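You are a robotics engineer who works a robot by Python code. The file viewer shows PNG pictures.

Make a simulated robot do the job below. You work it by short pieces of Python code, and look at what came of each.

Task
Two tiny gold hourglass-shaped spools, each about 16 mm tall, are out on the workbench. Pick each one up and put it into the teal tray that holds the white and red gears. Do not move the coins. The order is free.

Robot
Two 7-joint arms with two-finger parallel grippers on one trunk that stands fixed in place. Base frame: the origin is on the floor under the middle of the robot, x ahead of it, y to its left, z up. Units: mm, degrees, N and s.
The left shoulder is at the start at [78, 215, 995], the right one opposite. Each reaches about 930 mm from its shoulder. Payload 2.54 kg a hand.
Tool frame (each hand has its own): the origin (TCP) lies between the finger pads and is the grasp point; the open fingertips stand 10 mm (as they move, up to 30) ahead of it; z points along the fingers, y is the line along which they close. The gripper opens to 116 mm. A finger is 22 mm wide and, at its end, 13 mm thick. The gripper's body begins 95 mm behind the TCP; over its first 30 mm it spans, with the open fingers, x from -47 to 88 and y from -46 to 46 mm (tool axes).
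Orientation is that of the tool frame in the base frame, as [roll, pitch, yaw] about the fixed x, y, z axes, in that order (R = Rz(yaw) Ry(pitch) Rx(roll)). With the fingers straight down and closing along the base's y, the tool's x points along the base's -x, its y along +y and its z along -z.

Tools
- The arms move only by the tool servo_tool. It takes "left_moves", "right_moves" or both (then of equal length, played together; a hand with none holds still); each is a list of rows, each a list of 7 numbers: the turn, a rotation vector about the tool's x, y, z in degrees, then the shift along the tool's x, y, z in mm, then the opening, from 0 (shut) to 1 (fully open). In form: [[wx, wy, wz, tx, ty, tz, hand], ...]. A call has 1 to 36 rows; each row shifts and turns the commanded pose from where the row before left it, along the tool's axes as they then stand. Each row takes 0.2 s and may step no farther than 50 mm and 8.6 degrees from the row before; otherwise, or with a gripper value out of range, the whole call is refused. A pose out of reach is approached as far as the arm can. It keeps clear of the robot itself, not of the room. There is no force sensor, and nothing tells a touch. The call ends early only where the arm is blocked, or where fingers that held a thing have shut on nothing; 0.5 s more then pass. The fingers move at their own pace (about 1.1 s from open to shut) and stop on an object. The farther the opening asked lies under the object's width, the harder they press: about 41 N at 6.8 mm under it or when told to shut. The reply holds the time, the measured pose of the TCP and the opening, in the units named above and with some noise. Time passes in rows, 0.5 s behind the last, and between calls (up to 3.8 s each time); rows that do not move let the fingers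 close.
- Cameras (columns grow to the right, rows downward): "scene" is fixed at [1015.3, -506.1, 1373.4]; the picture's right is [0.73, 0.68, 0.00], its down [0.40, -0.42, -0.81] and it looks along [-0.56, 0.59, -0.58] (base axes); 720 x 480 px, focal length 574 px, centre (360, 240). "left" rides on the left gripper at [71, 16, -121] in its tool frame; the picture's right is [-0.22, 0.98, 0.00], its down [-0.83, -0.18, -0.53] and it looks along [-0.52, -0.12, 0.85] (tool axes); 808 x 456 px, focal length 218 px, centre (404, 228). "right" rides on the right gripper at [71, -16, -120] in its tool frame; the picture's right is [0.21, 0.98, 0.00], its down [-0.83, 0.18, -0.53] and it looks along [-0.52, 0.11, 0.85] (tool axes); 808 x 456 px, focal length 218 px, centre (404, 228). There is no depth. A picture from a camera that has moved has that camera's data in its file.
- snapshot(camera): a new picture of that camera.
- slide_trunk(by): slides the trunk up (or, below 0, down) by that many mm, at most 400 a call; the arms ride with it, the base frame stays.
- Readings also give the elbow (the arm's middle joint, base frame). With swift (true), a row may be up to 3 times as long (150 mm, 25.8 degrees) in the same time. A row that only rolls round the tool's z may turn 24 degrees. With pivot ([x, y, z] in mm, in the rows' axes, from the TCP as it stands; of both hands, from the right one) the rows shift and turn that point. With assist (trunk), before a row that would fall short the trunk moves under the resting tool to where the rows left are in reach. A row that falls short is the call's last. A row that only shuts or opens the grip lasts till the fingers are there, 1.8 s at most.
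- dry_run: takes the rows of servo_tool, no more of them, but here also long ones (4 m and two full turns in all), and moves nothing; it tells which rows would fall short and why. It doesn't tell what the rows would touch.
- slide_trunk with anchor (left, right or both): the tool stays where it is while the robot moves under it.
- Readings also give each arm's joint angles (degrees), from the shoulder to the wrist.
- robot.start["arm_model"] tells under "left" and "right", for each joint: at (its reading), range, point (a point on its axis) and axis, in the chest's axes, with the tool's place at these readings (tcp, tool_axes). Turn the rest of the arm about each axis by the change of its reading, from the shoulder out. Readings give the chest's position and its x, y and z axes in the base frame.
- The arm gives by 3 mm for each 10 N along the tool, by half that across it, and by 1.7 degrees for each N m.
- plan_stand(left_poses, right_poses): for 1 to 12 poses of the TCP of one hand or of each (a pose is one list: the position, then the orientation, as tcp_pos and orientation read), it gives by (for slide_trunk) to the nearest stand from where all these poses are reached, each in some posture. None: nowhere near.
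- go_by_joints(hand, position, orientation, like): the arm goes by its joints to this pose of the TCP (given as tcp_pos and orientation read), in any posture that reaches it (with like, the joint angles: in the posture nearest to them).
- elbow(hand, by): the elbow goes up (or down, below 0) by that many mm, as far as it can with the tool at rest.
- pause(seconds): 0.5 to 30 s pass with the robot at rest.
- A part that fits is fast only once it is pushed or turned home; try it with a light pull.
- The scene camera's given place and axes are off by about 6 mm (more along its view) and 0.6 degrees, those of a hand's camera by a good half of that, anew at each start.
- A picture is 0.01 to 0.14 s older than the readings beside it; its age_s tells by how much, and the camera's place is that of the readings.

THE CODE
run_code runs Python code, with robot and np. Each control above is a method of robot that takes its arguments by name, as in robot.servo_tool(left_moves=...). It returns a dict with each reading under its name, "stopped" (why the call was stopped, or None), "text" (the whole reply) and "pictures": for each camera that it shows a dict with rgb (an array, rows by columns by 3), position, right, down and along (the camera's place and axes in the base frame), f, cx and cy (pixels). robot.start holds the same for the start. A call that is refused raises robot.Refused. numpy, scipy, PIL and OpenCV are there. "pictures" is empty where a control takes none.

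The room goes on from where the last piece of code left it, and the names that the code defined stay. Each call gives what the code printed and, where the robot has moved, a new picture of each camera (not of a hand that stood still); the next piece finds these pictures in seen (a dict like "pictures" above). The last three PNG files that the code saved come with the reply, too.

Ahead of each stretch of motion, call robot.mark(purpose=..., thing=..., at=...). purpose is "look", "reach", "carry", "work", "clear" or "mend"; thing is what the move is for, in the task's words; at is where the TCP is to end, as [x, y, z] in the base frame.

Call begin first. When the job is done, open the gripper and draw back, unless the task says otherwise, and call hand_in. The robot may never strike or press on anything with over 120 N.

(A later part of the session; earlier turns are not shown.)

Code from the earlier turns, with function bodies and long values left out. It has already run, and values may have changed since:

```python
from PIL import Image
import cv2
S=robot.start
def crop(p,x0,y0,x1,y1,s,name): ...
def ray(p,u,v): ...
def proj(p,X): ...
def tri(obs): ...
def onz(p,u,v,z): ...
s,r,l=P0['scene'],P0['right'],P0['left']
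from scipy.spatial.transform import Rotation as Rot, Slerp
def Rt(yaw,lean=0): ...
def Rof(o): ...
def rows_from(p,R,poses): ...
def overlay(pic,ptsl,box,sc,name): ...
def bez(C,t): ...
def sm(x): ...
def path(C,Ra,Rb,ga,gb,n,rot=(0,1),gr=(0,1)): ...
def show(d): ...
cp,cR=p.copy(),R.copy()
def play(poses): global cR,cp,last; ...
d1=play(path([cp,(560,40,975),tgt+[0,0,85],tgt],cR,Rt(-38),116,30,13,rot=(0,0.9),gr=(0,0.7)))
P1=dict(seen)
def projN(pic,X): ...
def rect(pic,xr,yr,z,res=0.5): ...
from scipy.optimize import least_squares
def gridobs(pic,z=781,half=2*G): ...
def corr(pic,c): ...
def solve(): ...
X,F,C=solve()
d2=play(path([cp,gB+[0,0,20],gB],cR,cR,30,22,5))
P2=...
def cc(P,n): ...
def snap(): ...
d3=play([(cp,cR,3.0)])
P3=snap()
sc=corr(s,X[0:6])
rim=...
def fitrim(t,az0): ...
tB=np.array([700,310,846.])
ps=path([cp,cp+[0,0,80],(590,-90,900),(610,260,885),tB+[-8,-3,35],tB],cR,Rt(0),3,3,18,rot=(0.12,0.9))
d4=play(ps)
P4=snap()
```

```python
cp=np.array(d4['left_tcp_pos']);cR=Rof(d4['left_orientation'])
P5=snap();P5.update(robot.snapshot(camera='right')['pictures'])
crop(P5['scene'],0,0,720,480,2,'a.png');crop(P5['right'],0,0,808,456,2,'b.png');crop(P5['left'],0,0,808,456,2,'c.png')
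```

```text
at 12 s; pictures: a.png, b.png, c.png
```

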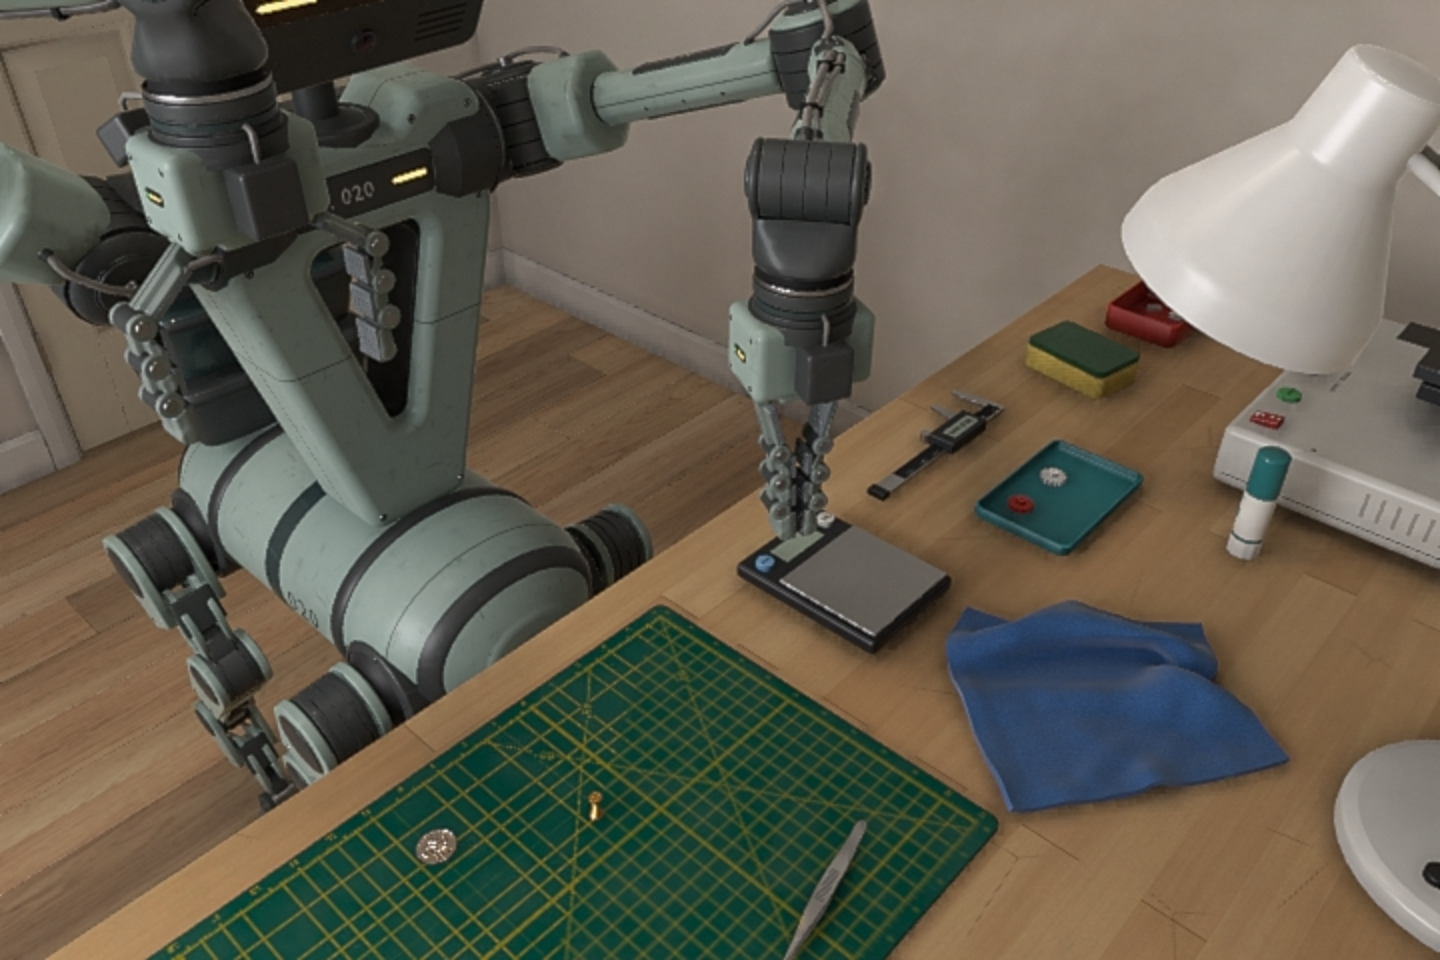

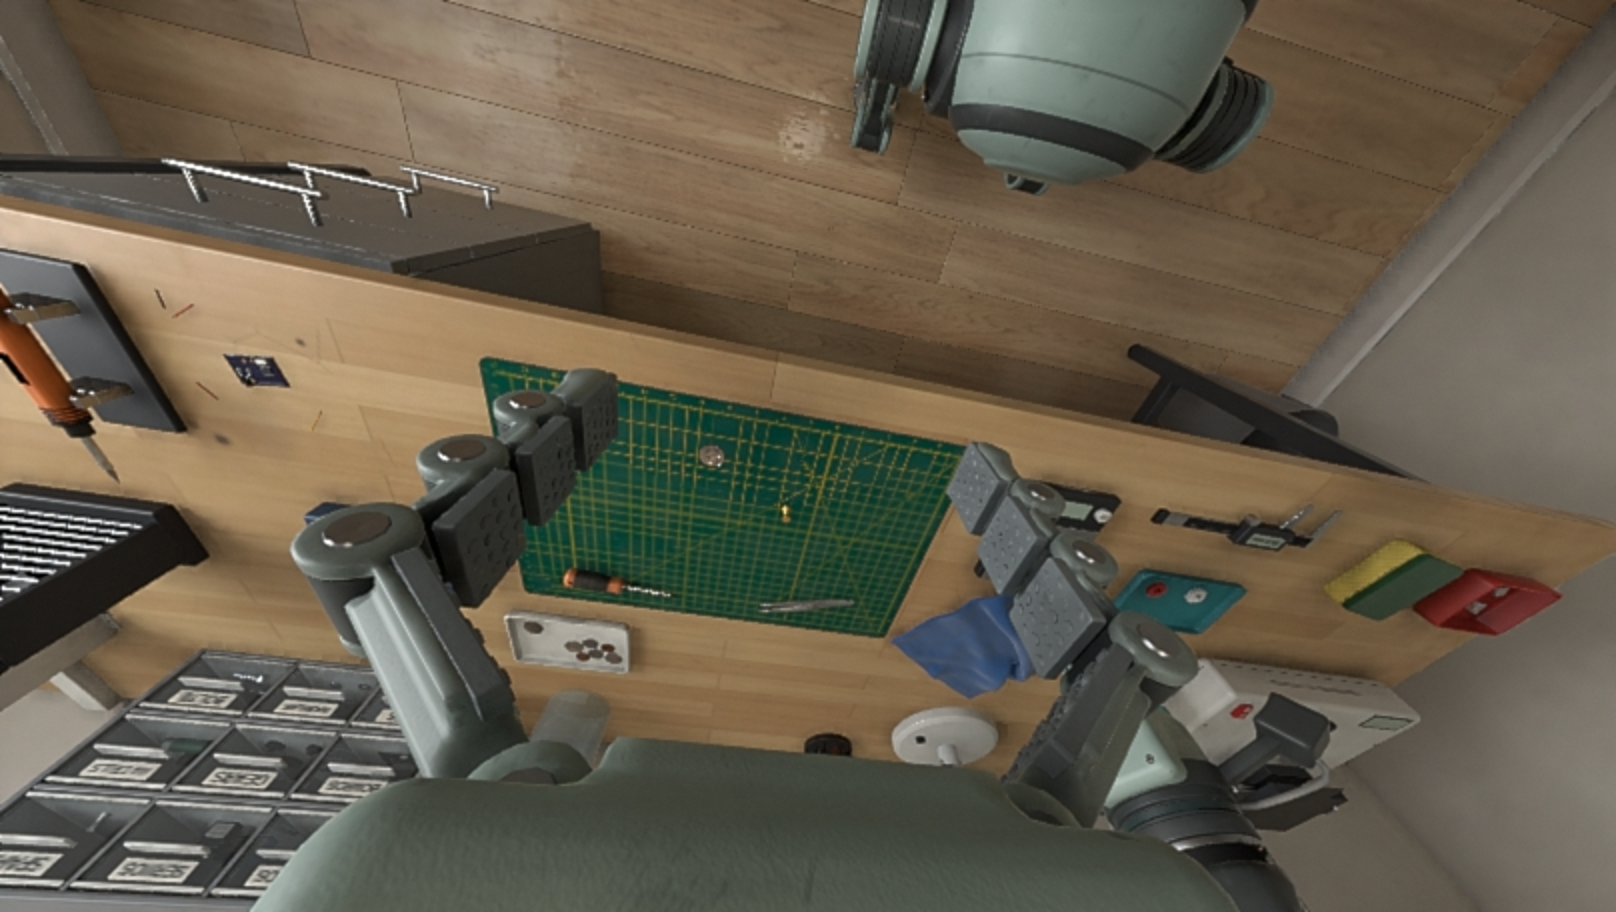

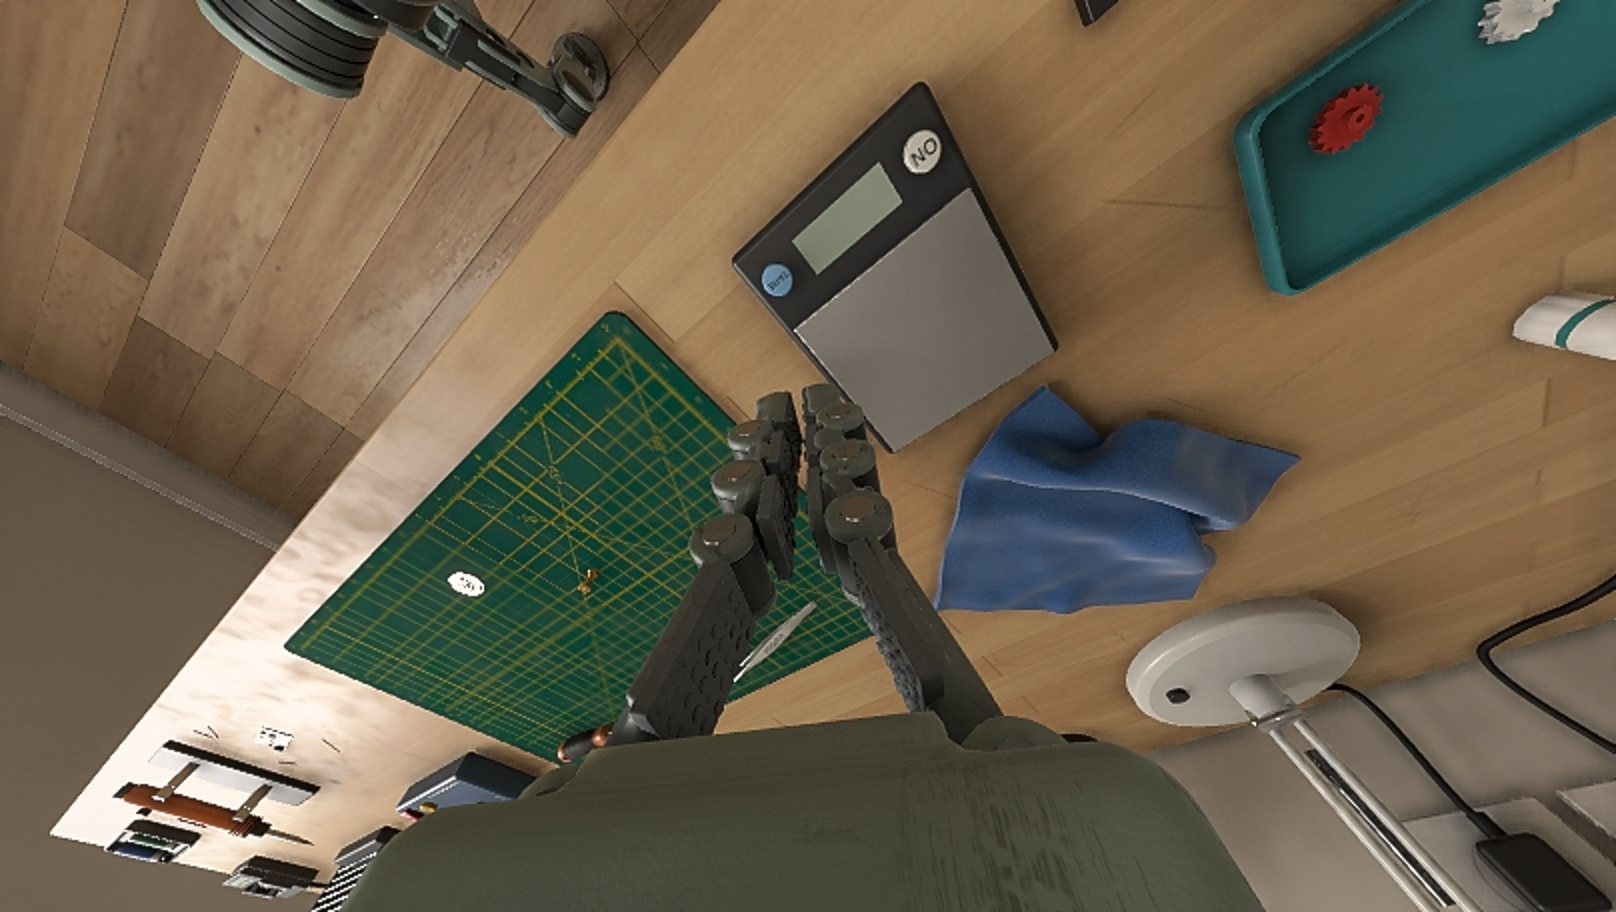

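```python
def avg(cam,n=8):
    ps=[robot.snapshot(camera=cam) for _ in range(n)]
    q=dict(ps[-1]['pictures'][cam]);q['rgb']=np.mean([np.asarray(a['pictures'][cam]['rgb']).astype(float) for a in ps],0)
    return q,ps[-1]
A5={}
for c in('scene','left','right'):
    A5[c],dd=avg(c)
print(dd['text'])
def diff(a,b):
    a=cv2.GaussianBlur(np.asarray(a['rgb']).astype(np.float32),(0,0),0.8);b=cv2.GaussianBlur(np.asarray(b['rgb']).astype(np.float32),(0,0),0.8)
    d=a-b*np.median(a/(b+1e-3));d=d-cv2.GaussianBlur(d,(0,0),6)
    return np.clip(np.abs(d)*10,0,255).astype(np.uint8)
Image.fromarray(diff(A5['scene'],s)).resize((1440,960)).save('a.png')
Image.fromarray(diff(A5['right'],r)).resize((1616,912)).save('b.png')
def gam(q,g=0.6): return {**q,'rgb':255*(np.asarray(q['rgb'])/255)**g}
crop(gam(A5['left']),360,180,440,300,8,'c1.png');crop(gam(A5['scene']),370,190,430,280,10,'c2.png')
im=Image.new('RGB',(1240,960));im.paste(Image.open('c1.png'),(0,0));im.paste(Image.open('c2.png'),(640,0))
import os;os.remove('c1.png');os.remove('c2.png');im.save('c.png')
```

```text
taken
at 12 s; pictures: a.png, b.png, c.png
```

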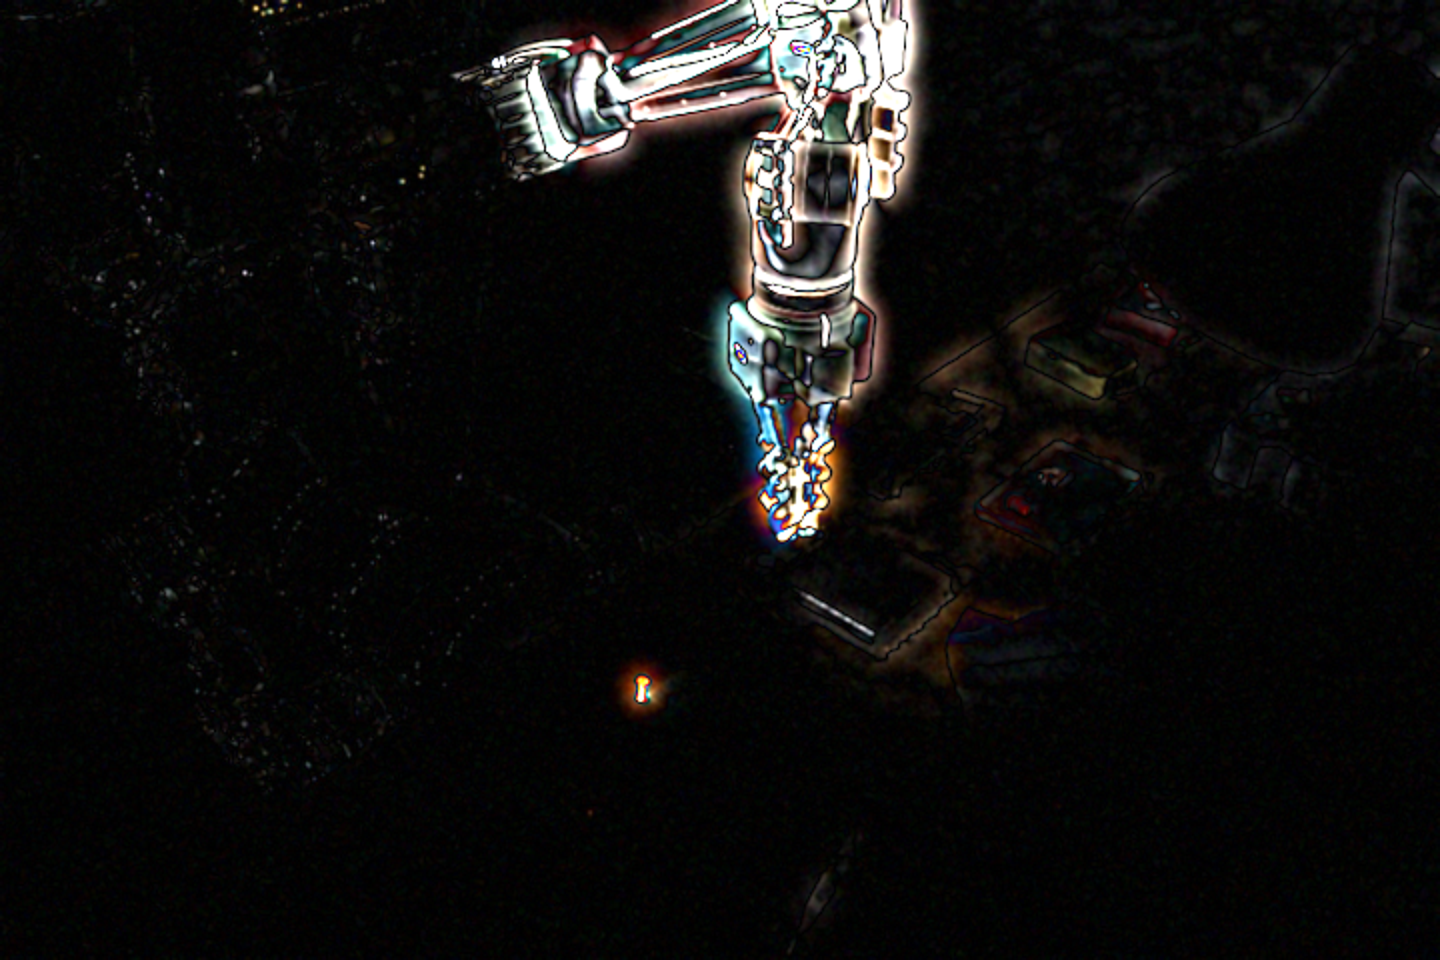

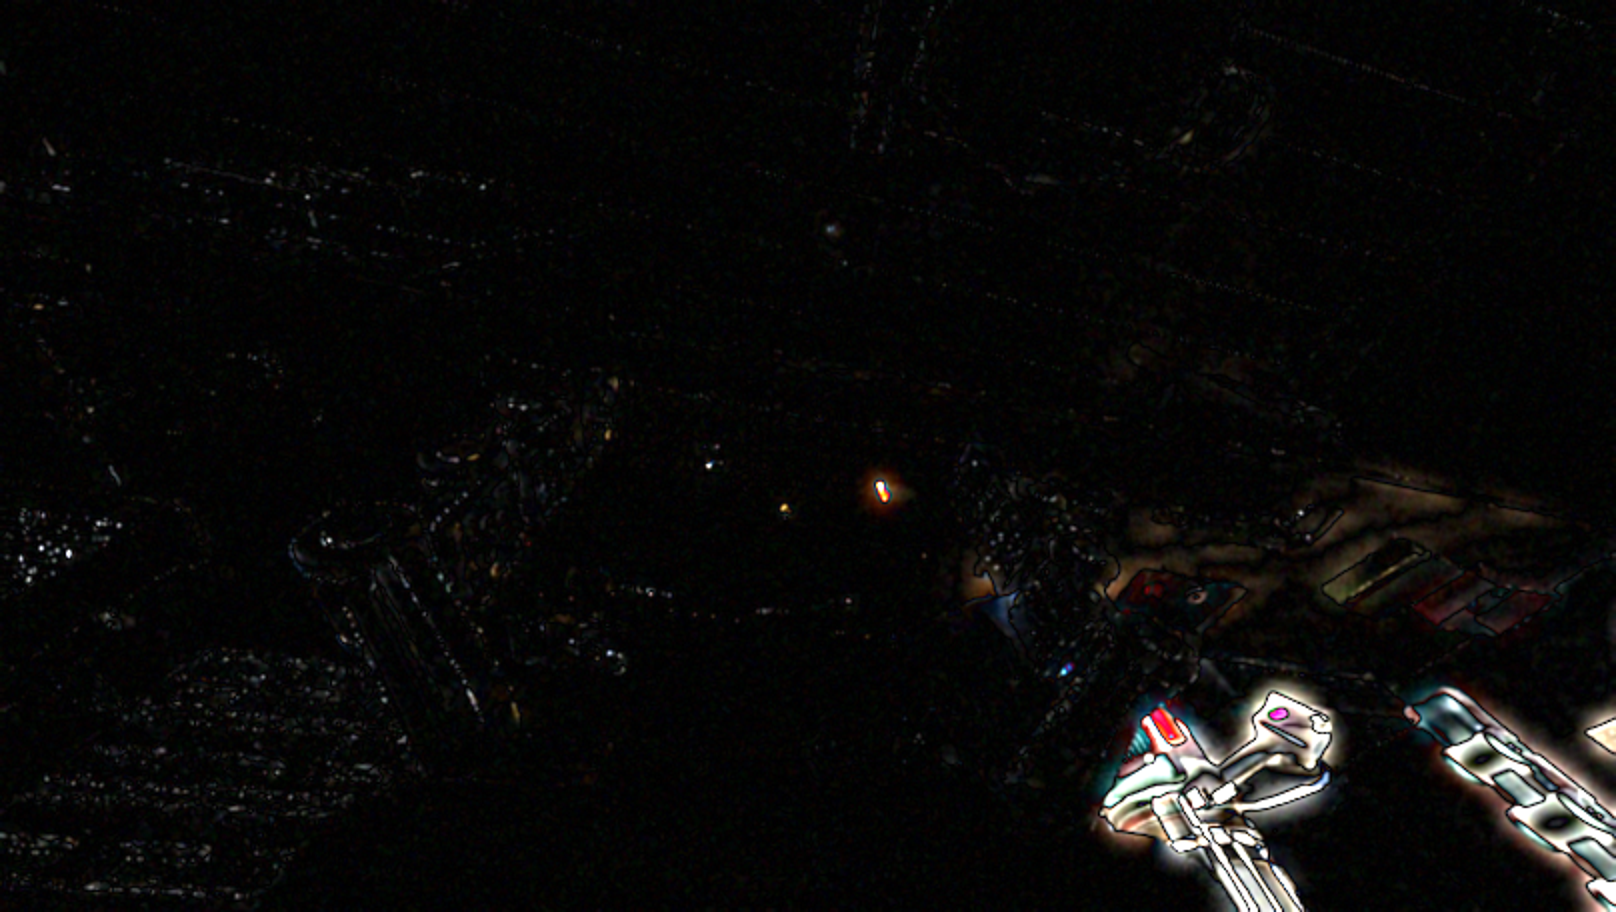

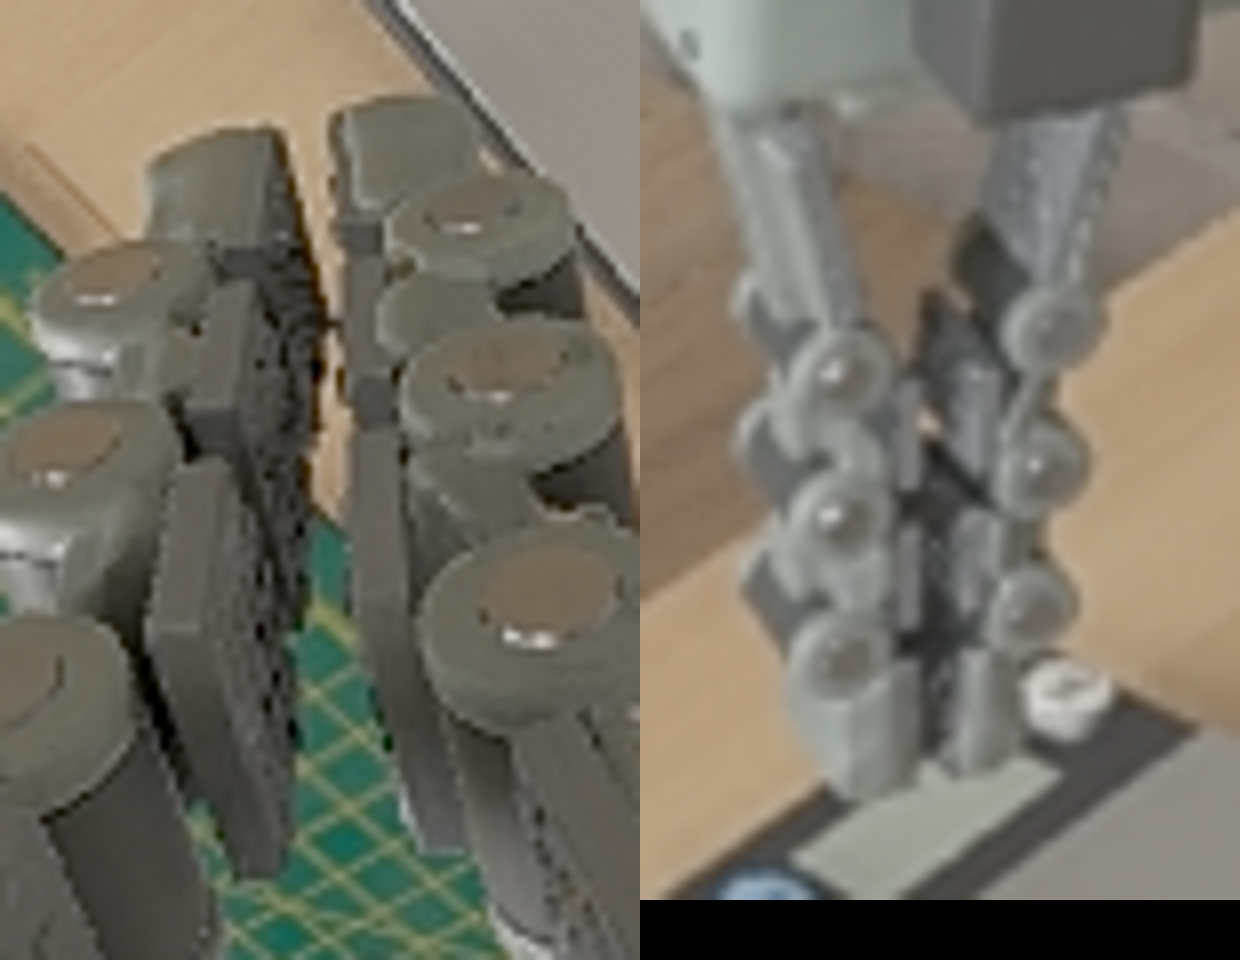

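```python
rc=corr(A5['right'],X[6:12]);lc=corr(A5['left'],X[12:18])
Fl=onz(rc,416,114.7,4);print(Fl,proj(sc,Fl),proj(lc,Fl))
def cr(q,u,v,h,sc_): 
    u=int(u);v=int(v)
    return Image.fromarray(np.asarray(q['rgb']).astype(np.uint8)).crop((u-h,v-h,u+h,v+h)).resize((2*h*sc_,2*h*sc_),Image.BICUBIC)
def sheet(ims,nc,name):
    w,h=ims[0].size;im=Image.new('RGB',(w*nc,h*((len(ims)+nc-1)//nc)))
    for i,a in enumerate(ims): im.paste(a,(w*(i%nc),h*(i//nc)))
    im.save(name)
sheet([cr(r,416,115,20,12),cr(rc,416,115,20,12),cr(A5['scene'],*proj(sc,Fl),20,12),cr(P4['left'],*proj(lc,Fl),20,12),cr(lc,*proj(lc,Fl),20,12),cr(rc,533,335,20,12)],3,'a.png')
Image.fromarray(diff(A5['left'],P4['left'])).resize((1616,912)).save('b.png')
Image.fromarray(diff(A5['scene'],P4['scene'])).resize((1440,960)).save('c.png')
```

```text
[ 425.5 -171.6    4. ] [270.90913646 563.0033632 ] [339.65820902 106.11651388]
at 12 s; pictures: a.png, b.png, c.png
```

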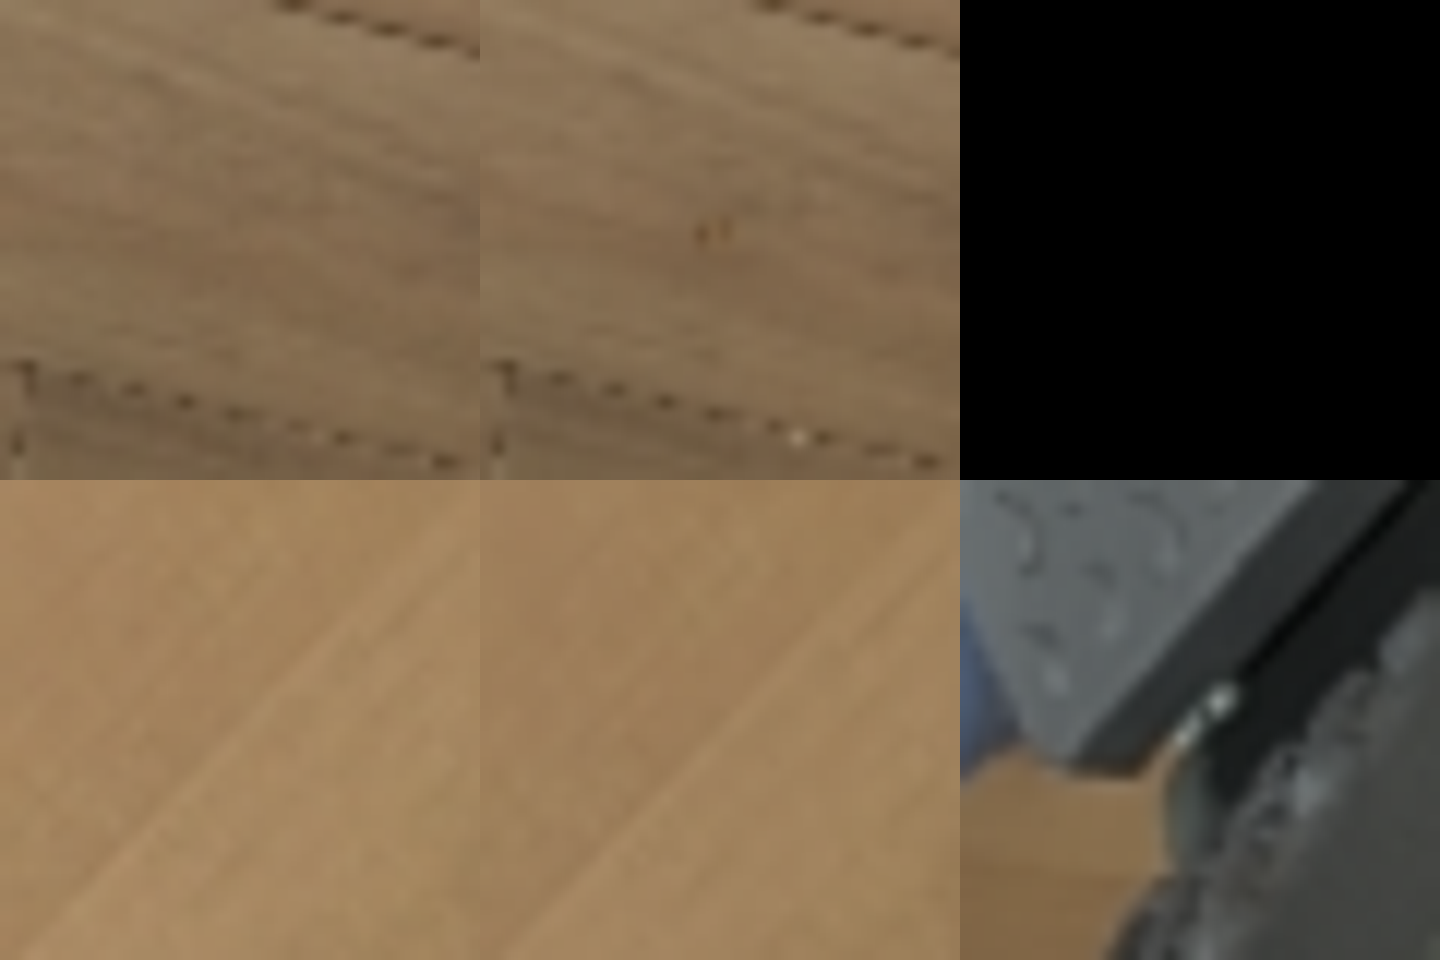

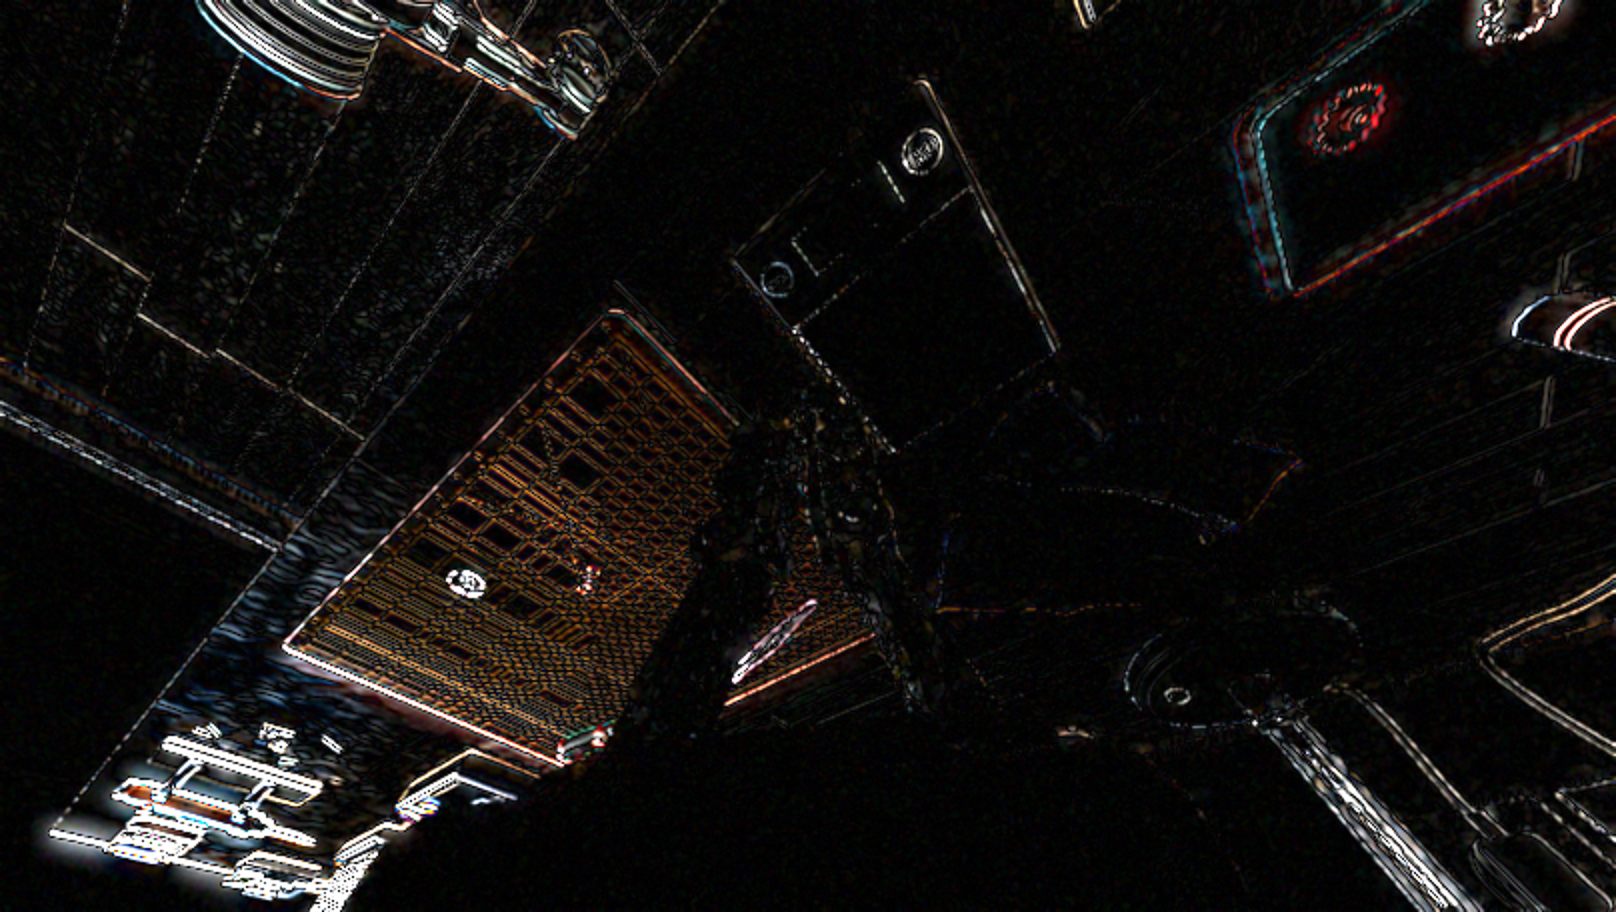

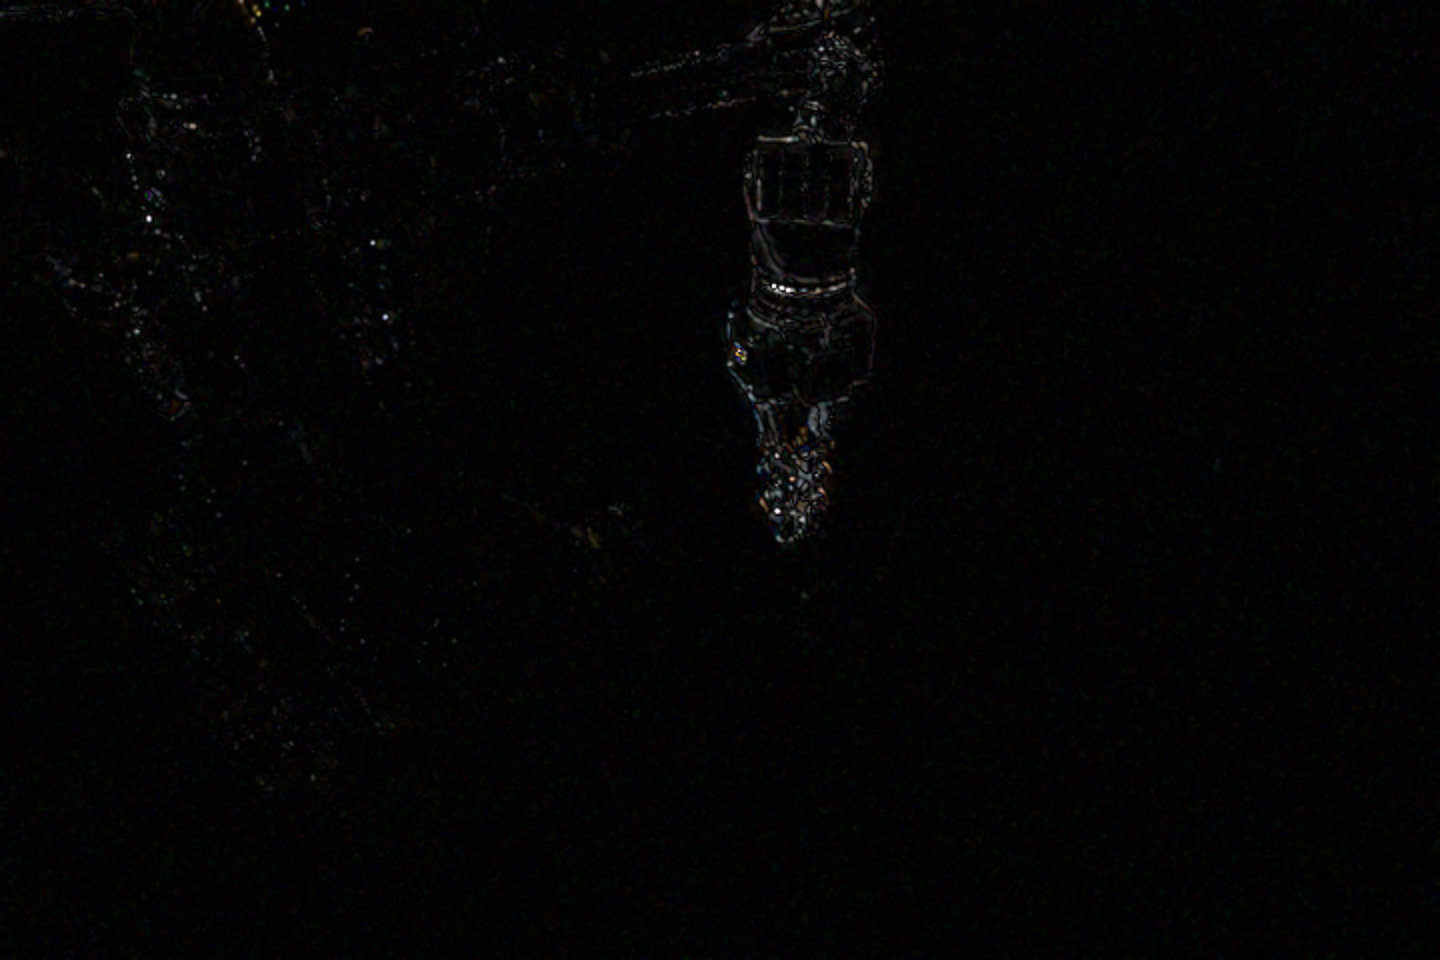

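```python
sheet([cr(gam(q,0.55),400,210,25,12) for q in (P2['left'],P3['left'],P4['left'],A5['left'])],2,'a.png')
sheet([cr(gam(P2['scene']),321,338,22,12),cr(gam(P3['scene']),321,338,22,12),cr(gam(P4['scene']),297,265,22,12),cr(gam(A5['scene']),297,265,22,12)],2,'b.png')
crop(gam(rc,0.8),280,0,680,240,4,'c.png')
print('bench edge',[onz(rc,u,v,780) for u,v in((300,161),(450,193),(600,223))],onz(sc,200,362,780))
print('foot',onz(rc,436,74,20),'left foot',onz(lc,288,60,20),'cabinet',onz(rc,299,116,0))
```

```text
bench edge [array([ 477. , -398.5,  780. ]), array([ 479.7, -138.6,  780. ]), array([478.7, 169.4, 780. ])] [ 482.4 -251.9  780. ]
foot [ 258.1 -126.8   20. ] left foot [ 211.3 -204.5   20. ] cabinet [ 545.9 -704.4    0. ]
at 12 s; pictures: a.png, b.png, c.png
```

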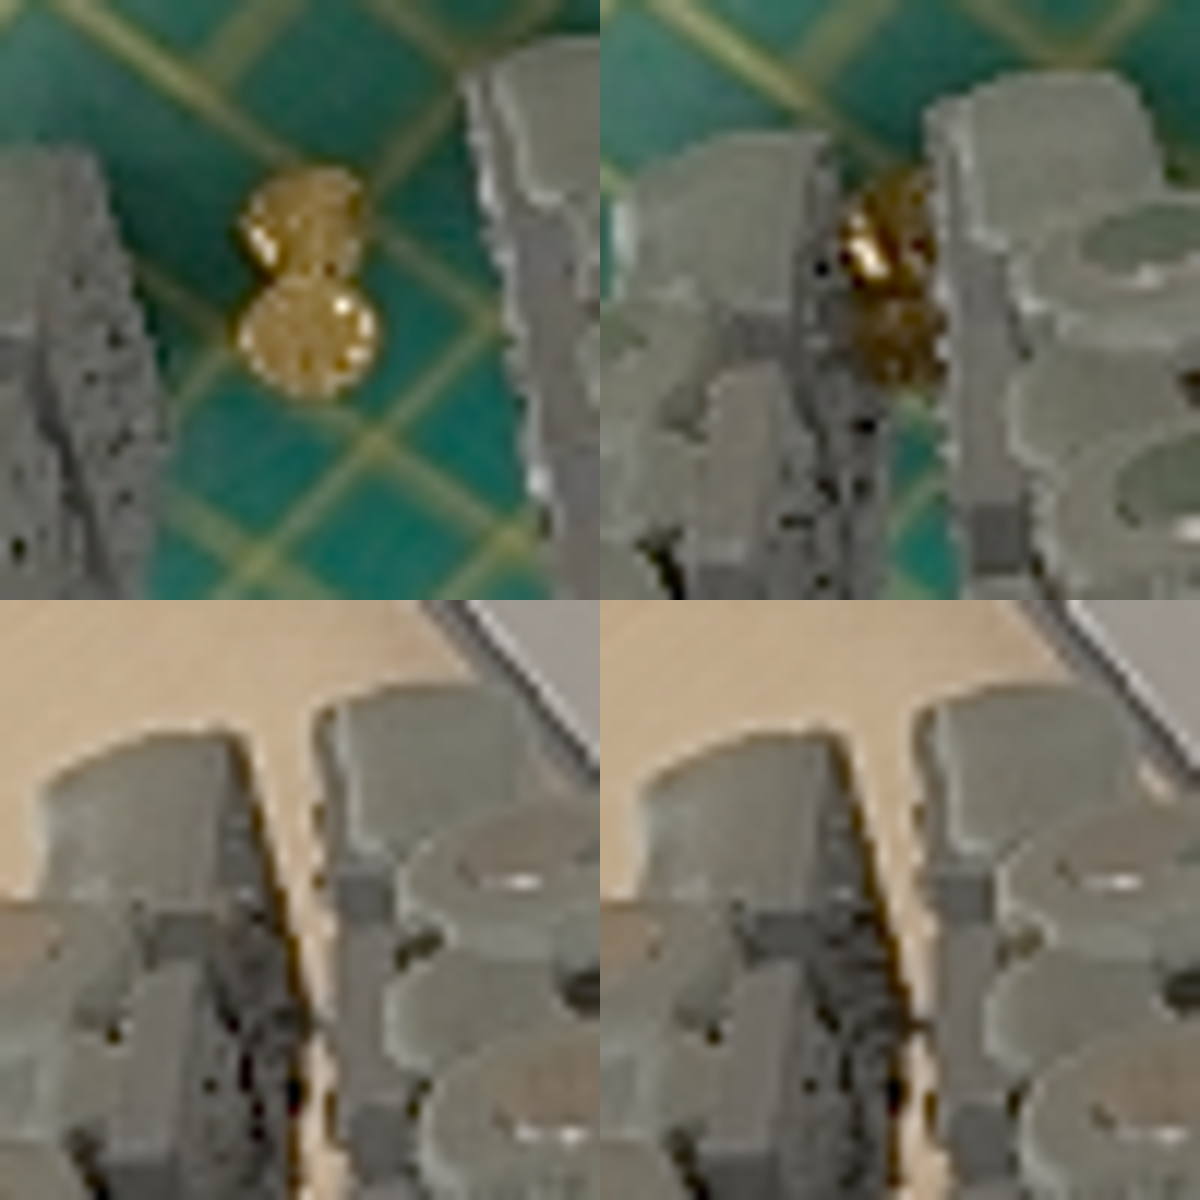

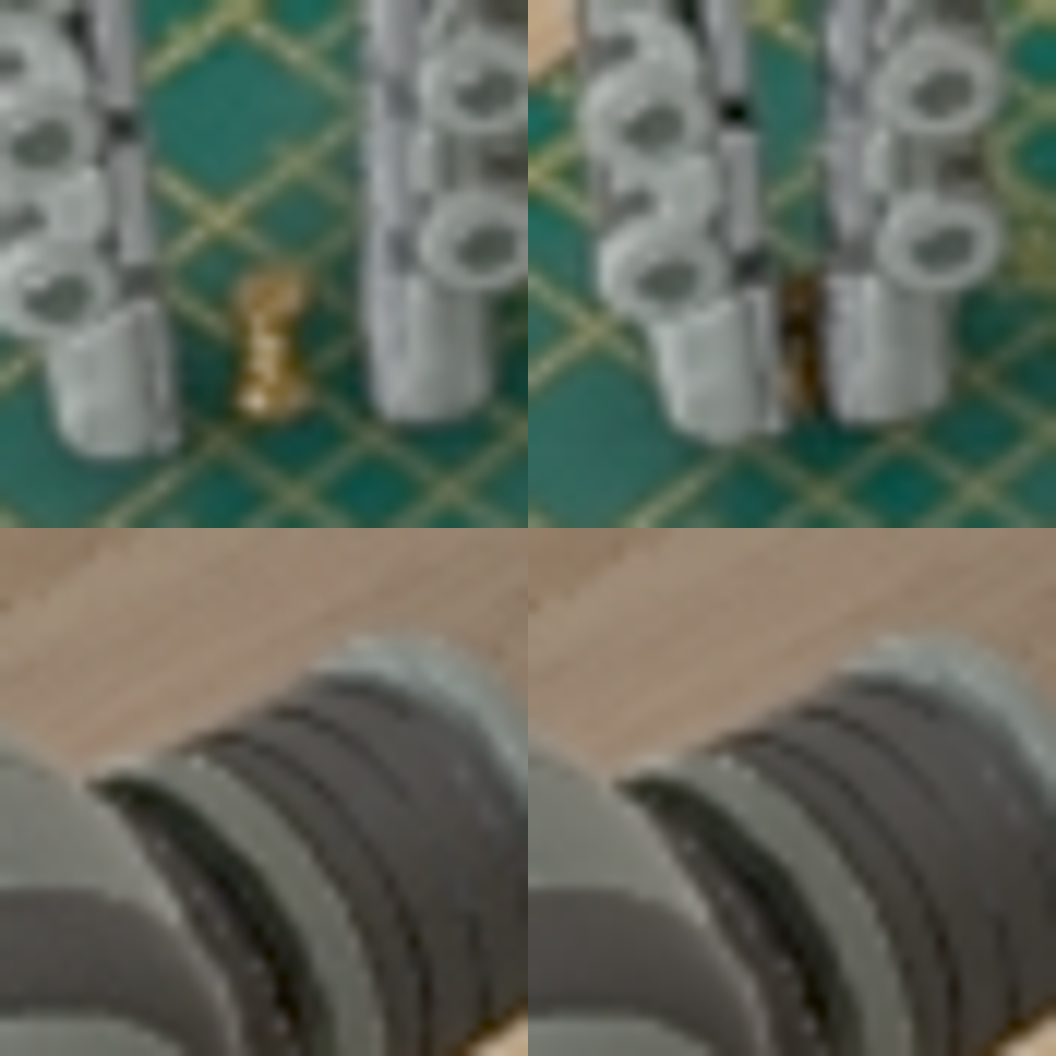

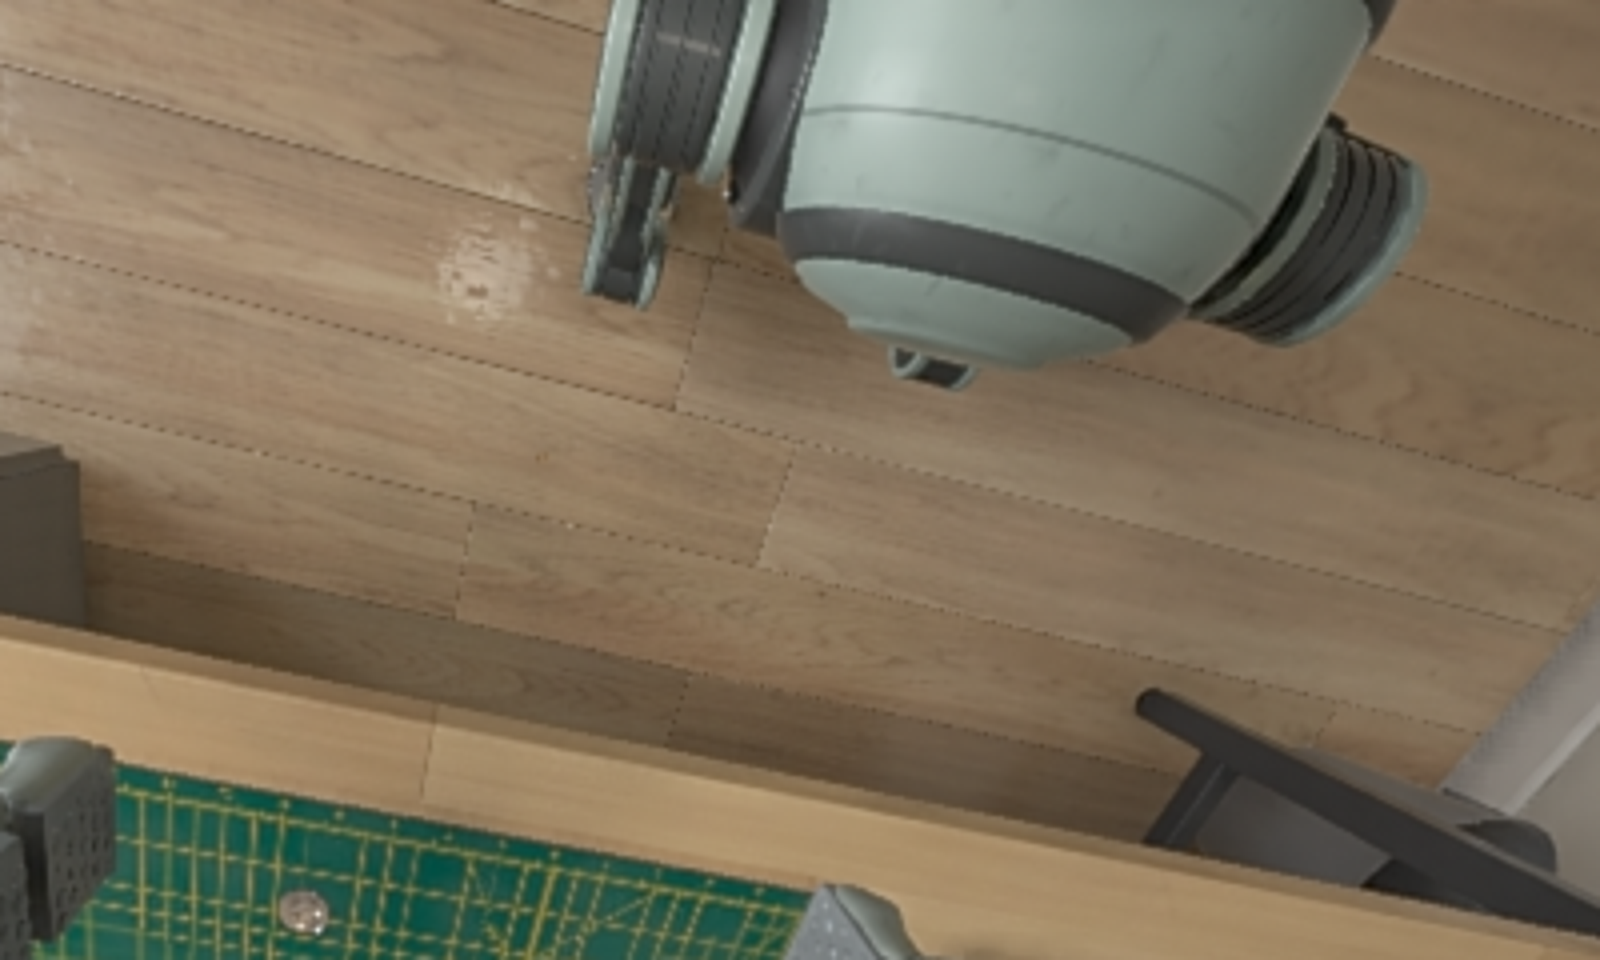

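```python
for pic,d in ((l,S),(P1['left'],d1),(P2['left'],d2),(P3['left'],d3),(P4['left'],d4),(A5['left'],d4)):
    pp=np.array(d['left_tcp_pos']);RR=Rof(d['left_orientation'])
    print((RR.T@(np.array(pic['position'])-pp)).round(1),(RR.T@np.array(pic['along'])).round(4),(RR.T@np.array(pic['right'])).round(4))
print(dd.keys())
crop(gam(A5['left'],0.5),365,185,435,295,11,'a.png')
crop(gam(l,0.6),470,175,590,305,9,'b.png')
crop(gam(A5['right'],0.7),460,210,590,350,8,'c.png')
def eul(R_): return Rot.from_matrix(R_).as_euler('xyz',degrees=True).round(2).tolist()
for yaw in (0,12,30):
    print(robot.plan_stand(right_poses=[[425,-172,31,*eul(Rt(yaw))],[425,-172,100,*eul(Rt(yaw))]])['text'])
```

```text
[  70.    16.6 -119.3] [-0.52   -0.1151  0.8464] [-2.150e-01  9.766e-01  9.000e-04]
[  71.9   16.9 -118.9] [-0.524  -0.1162  0.8438] [-2.174e-01  9.761e-01 -6.000e-04]
[  69.3   15.  -118.8] [-0.5221 -0.1138  0.8452] [-0.215   0.9766 -0.0014]
[  69.3   15.  -118.9] [-0.5221 -0.1138  0.8453] [-0.215   0.9766 -0.0013]
[  70.1   17.5 -120.9] [-0.5197 -0.1138  0.8467] [-2.153e-01  9.766e-01 -9.000e-04]
[  69.6   16.7 -122. ] [-0.5187 -0.1129  0.8475] [-0.2161  0.9763 -0.0023]
dict_keys(['stopped', 'text', 'taken', 'pictures'])
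by: -200.0
by: -200.0
by: -200.0
at 12 s; pictures: scene, a.png, b.png, c.png
```

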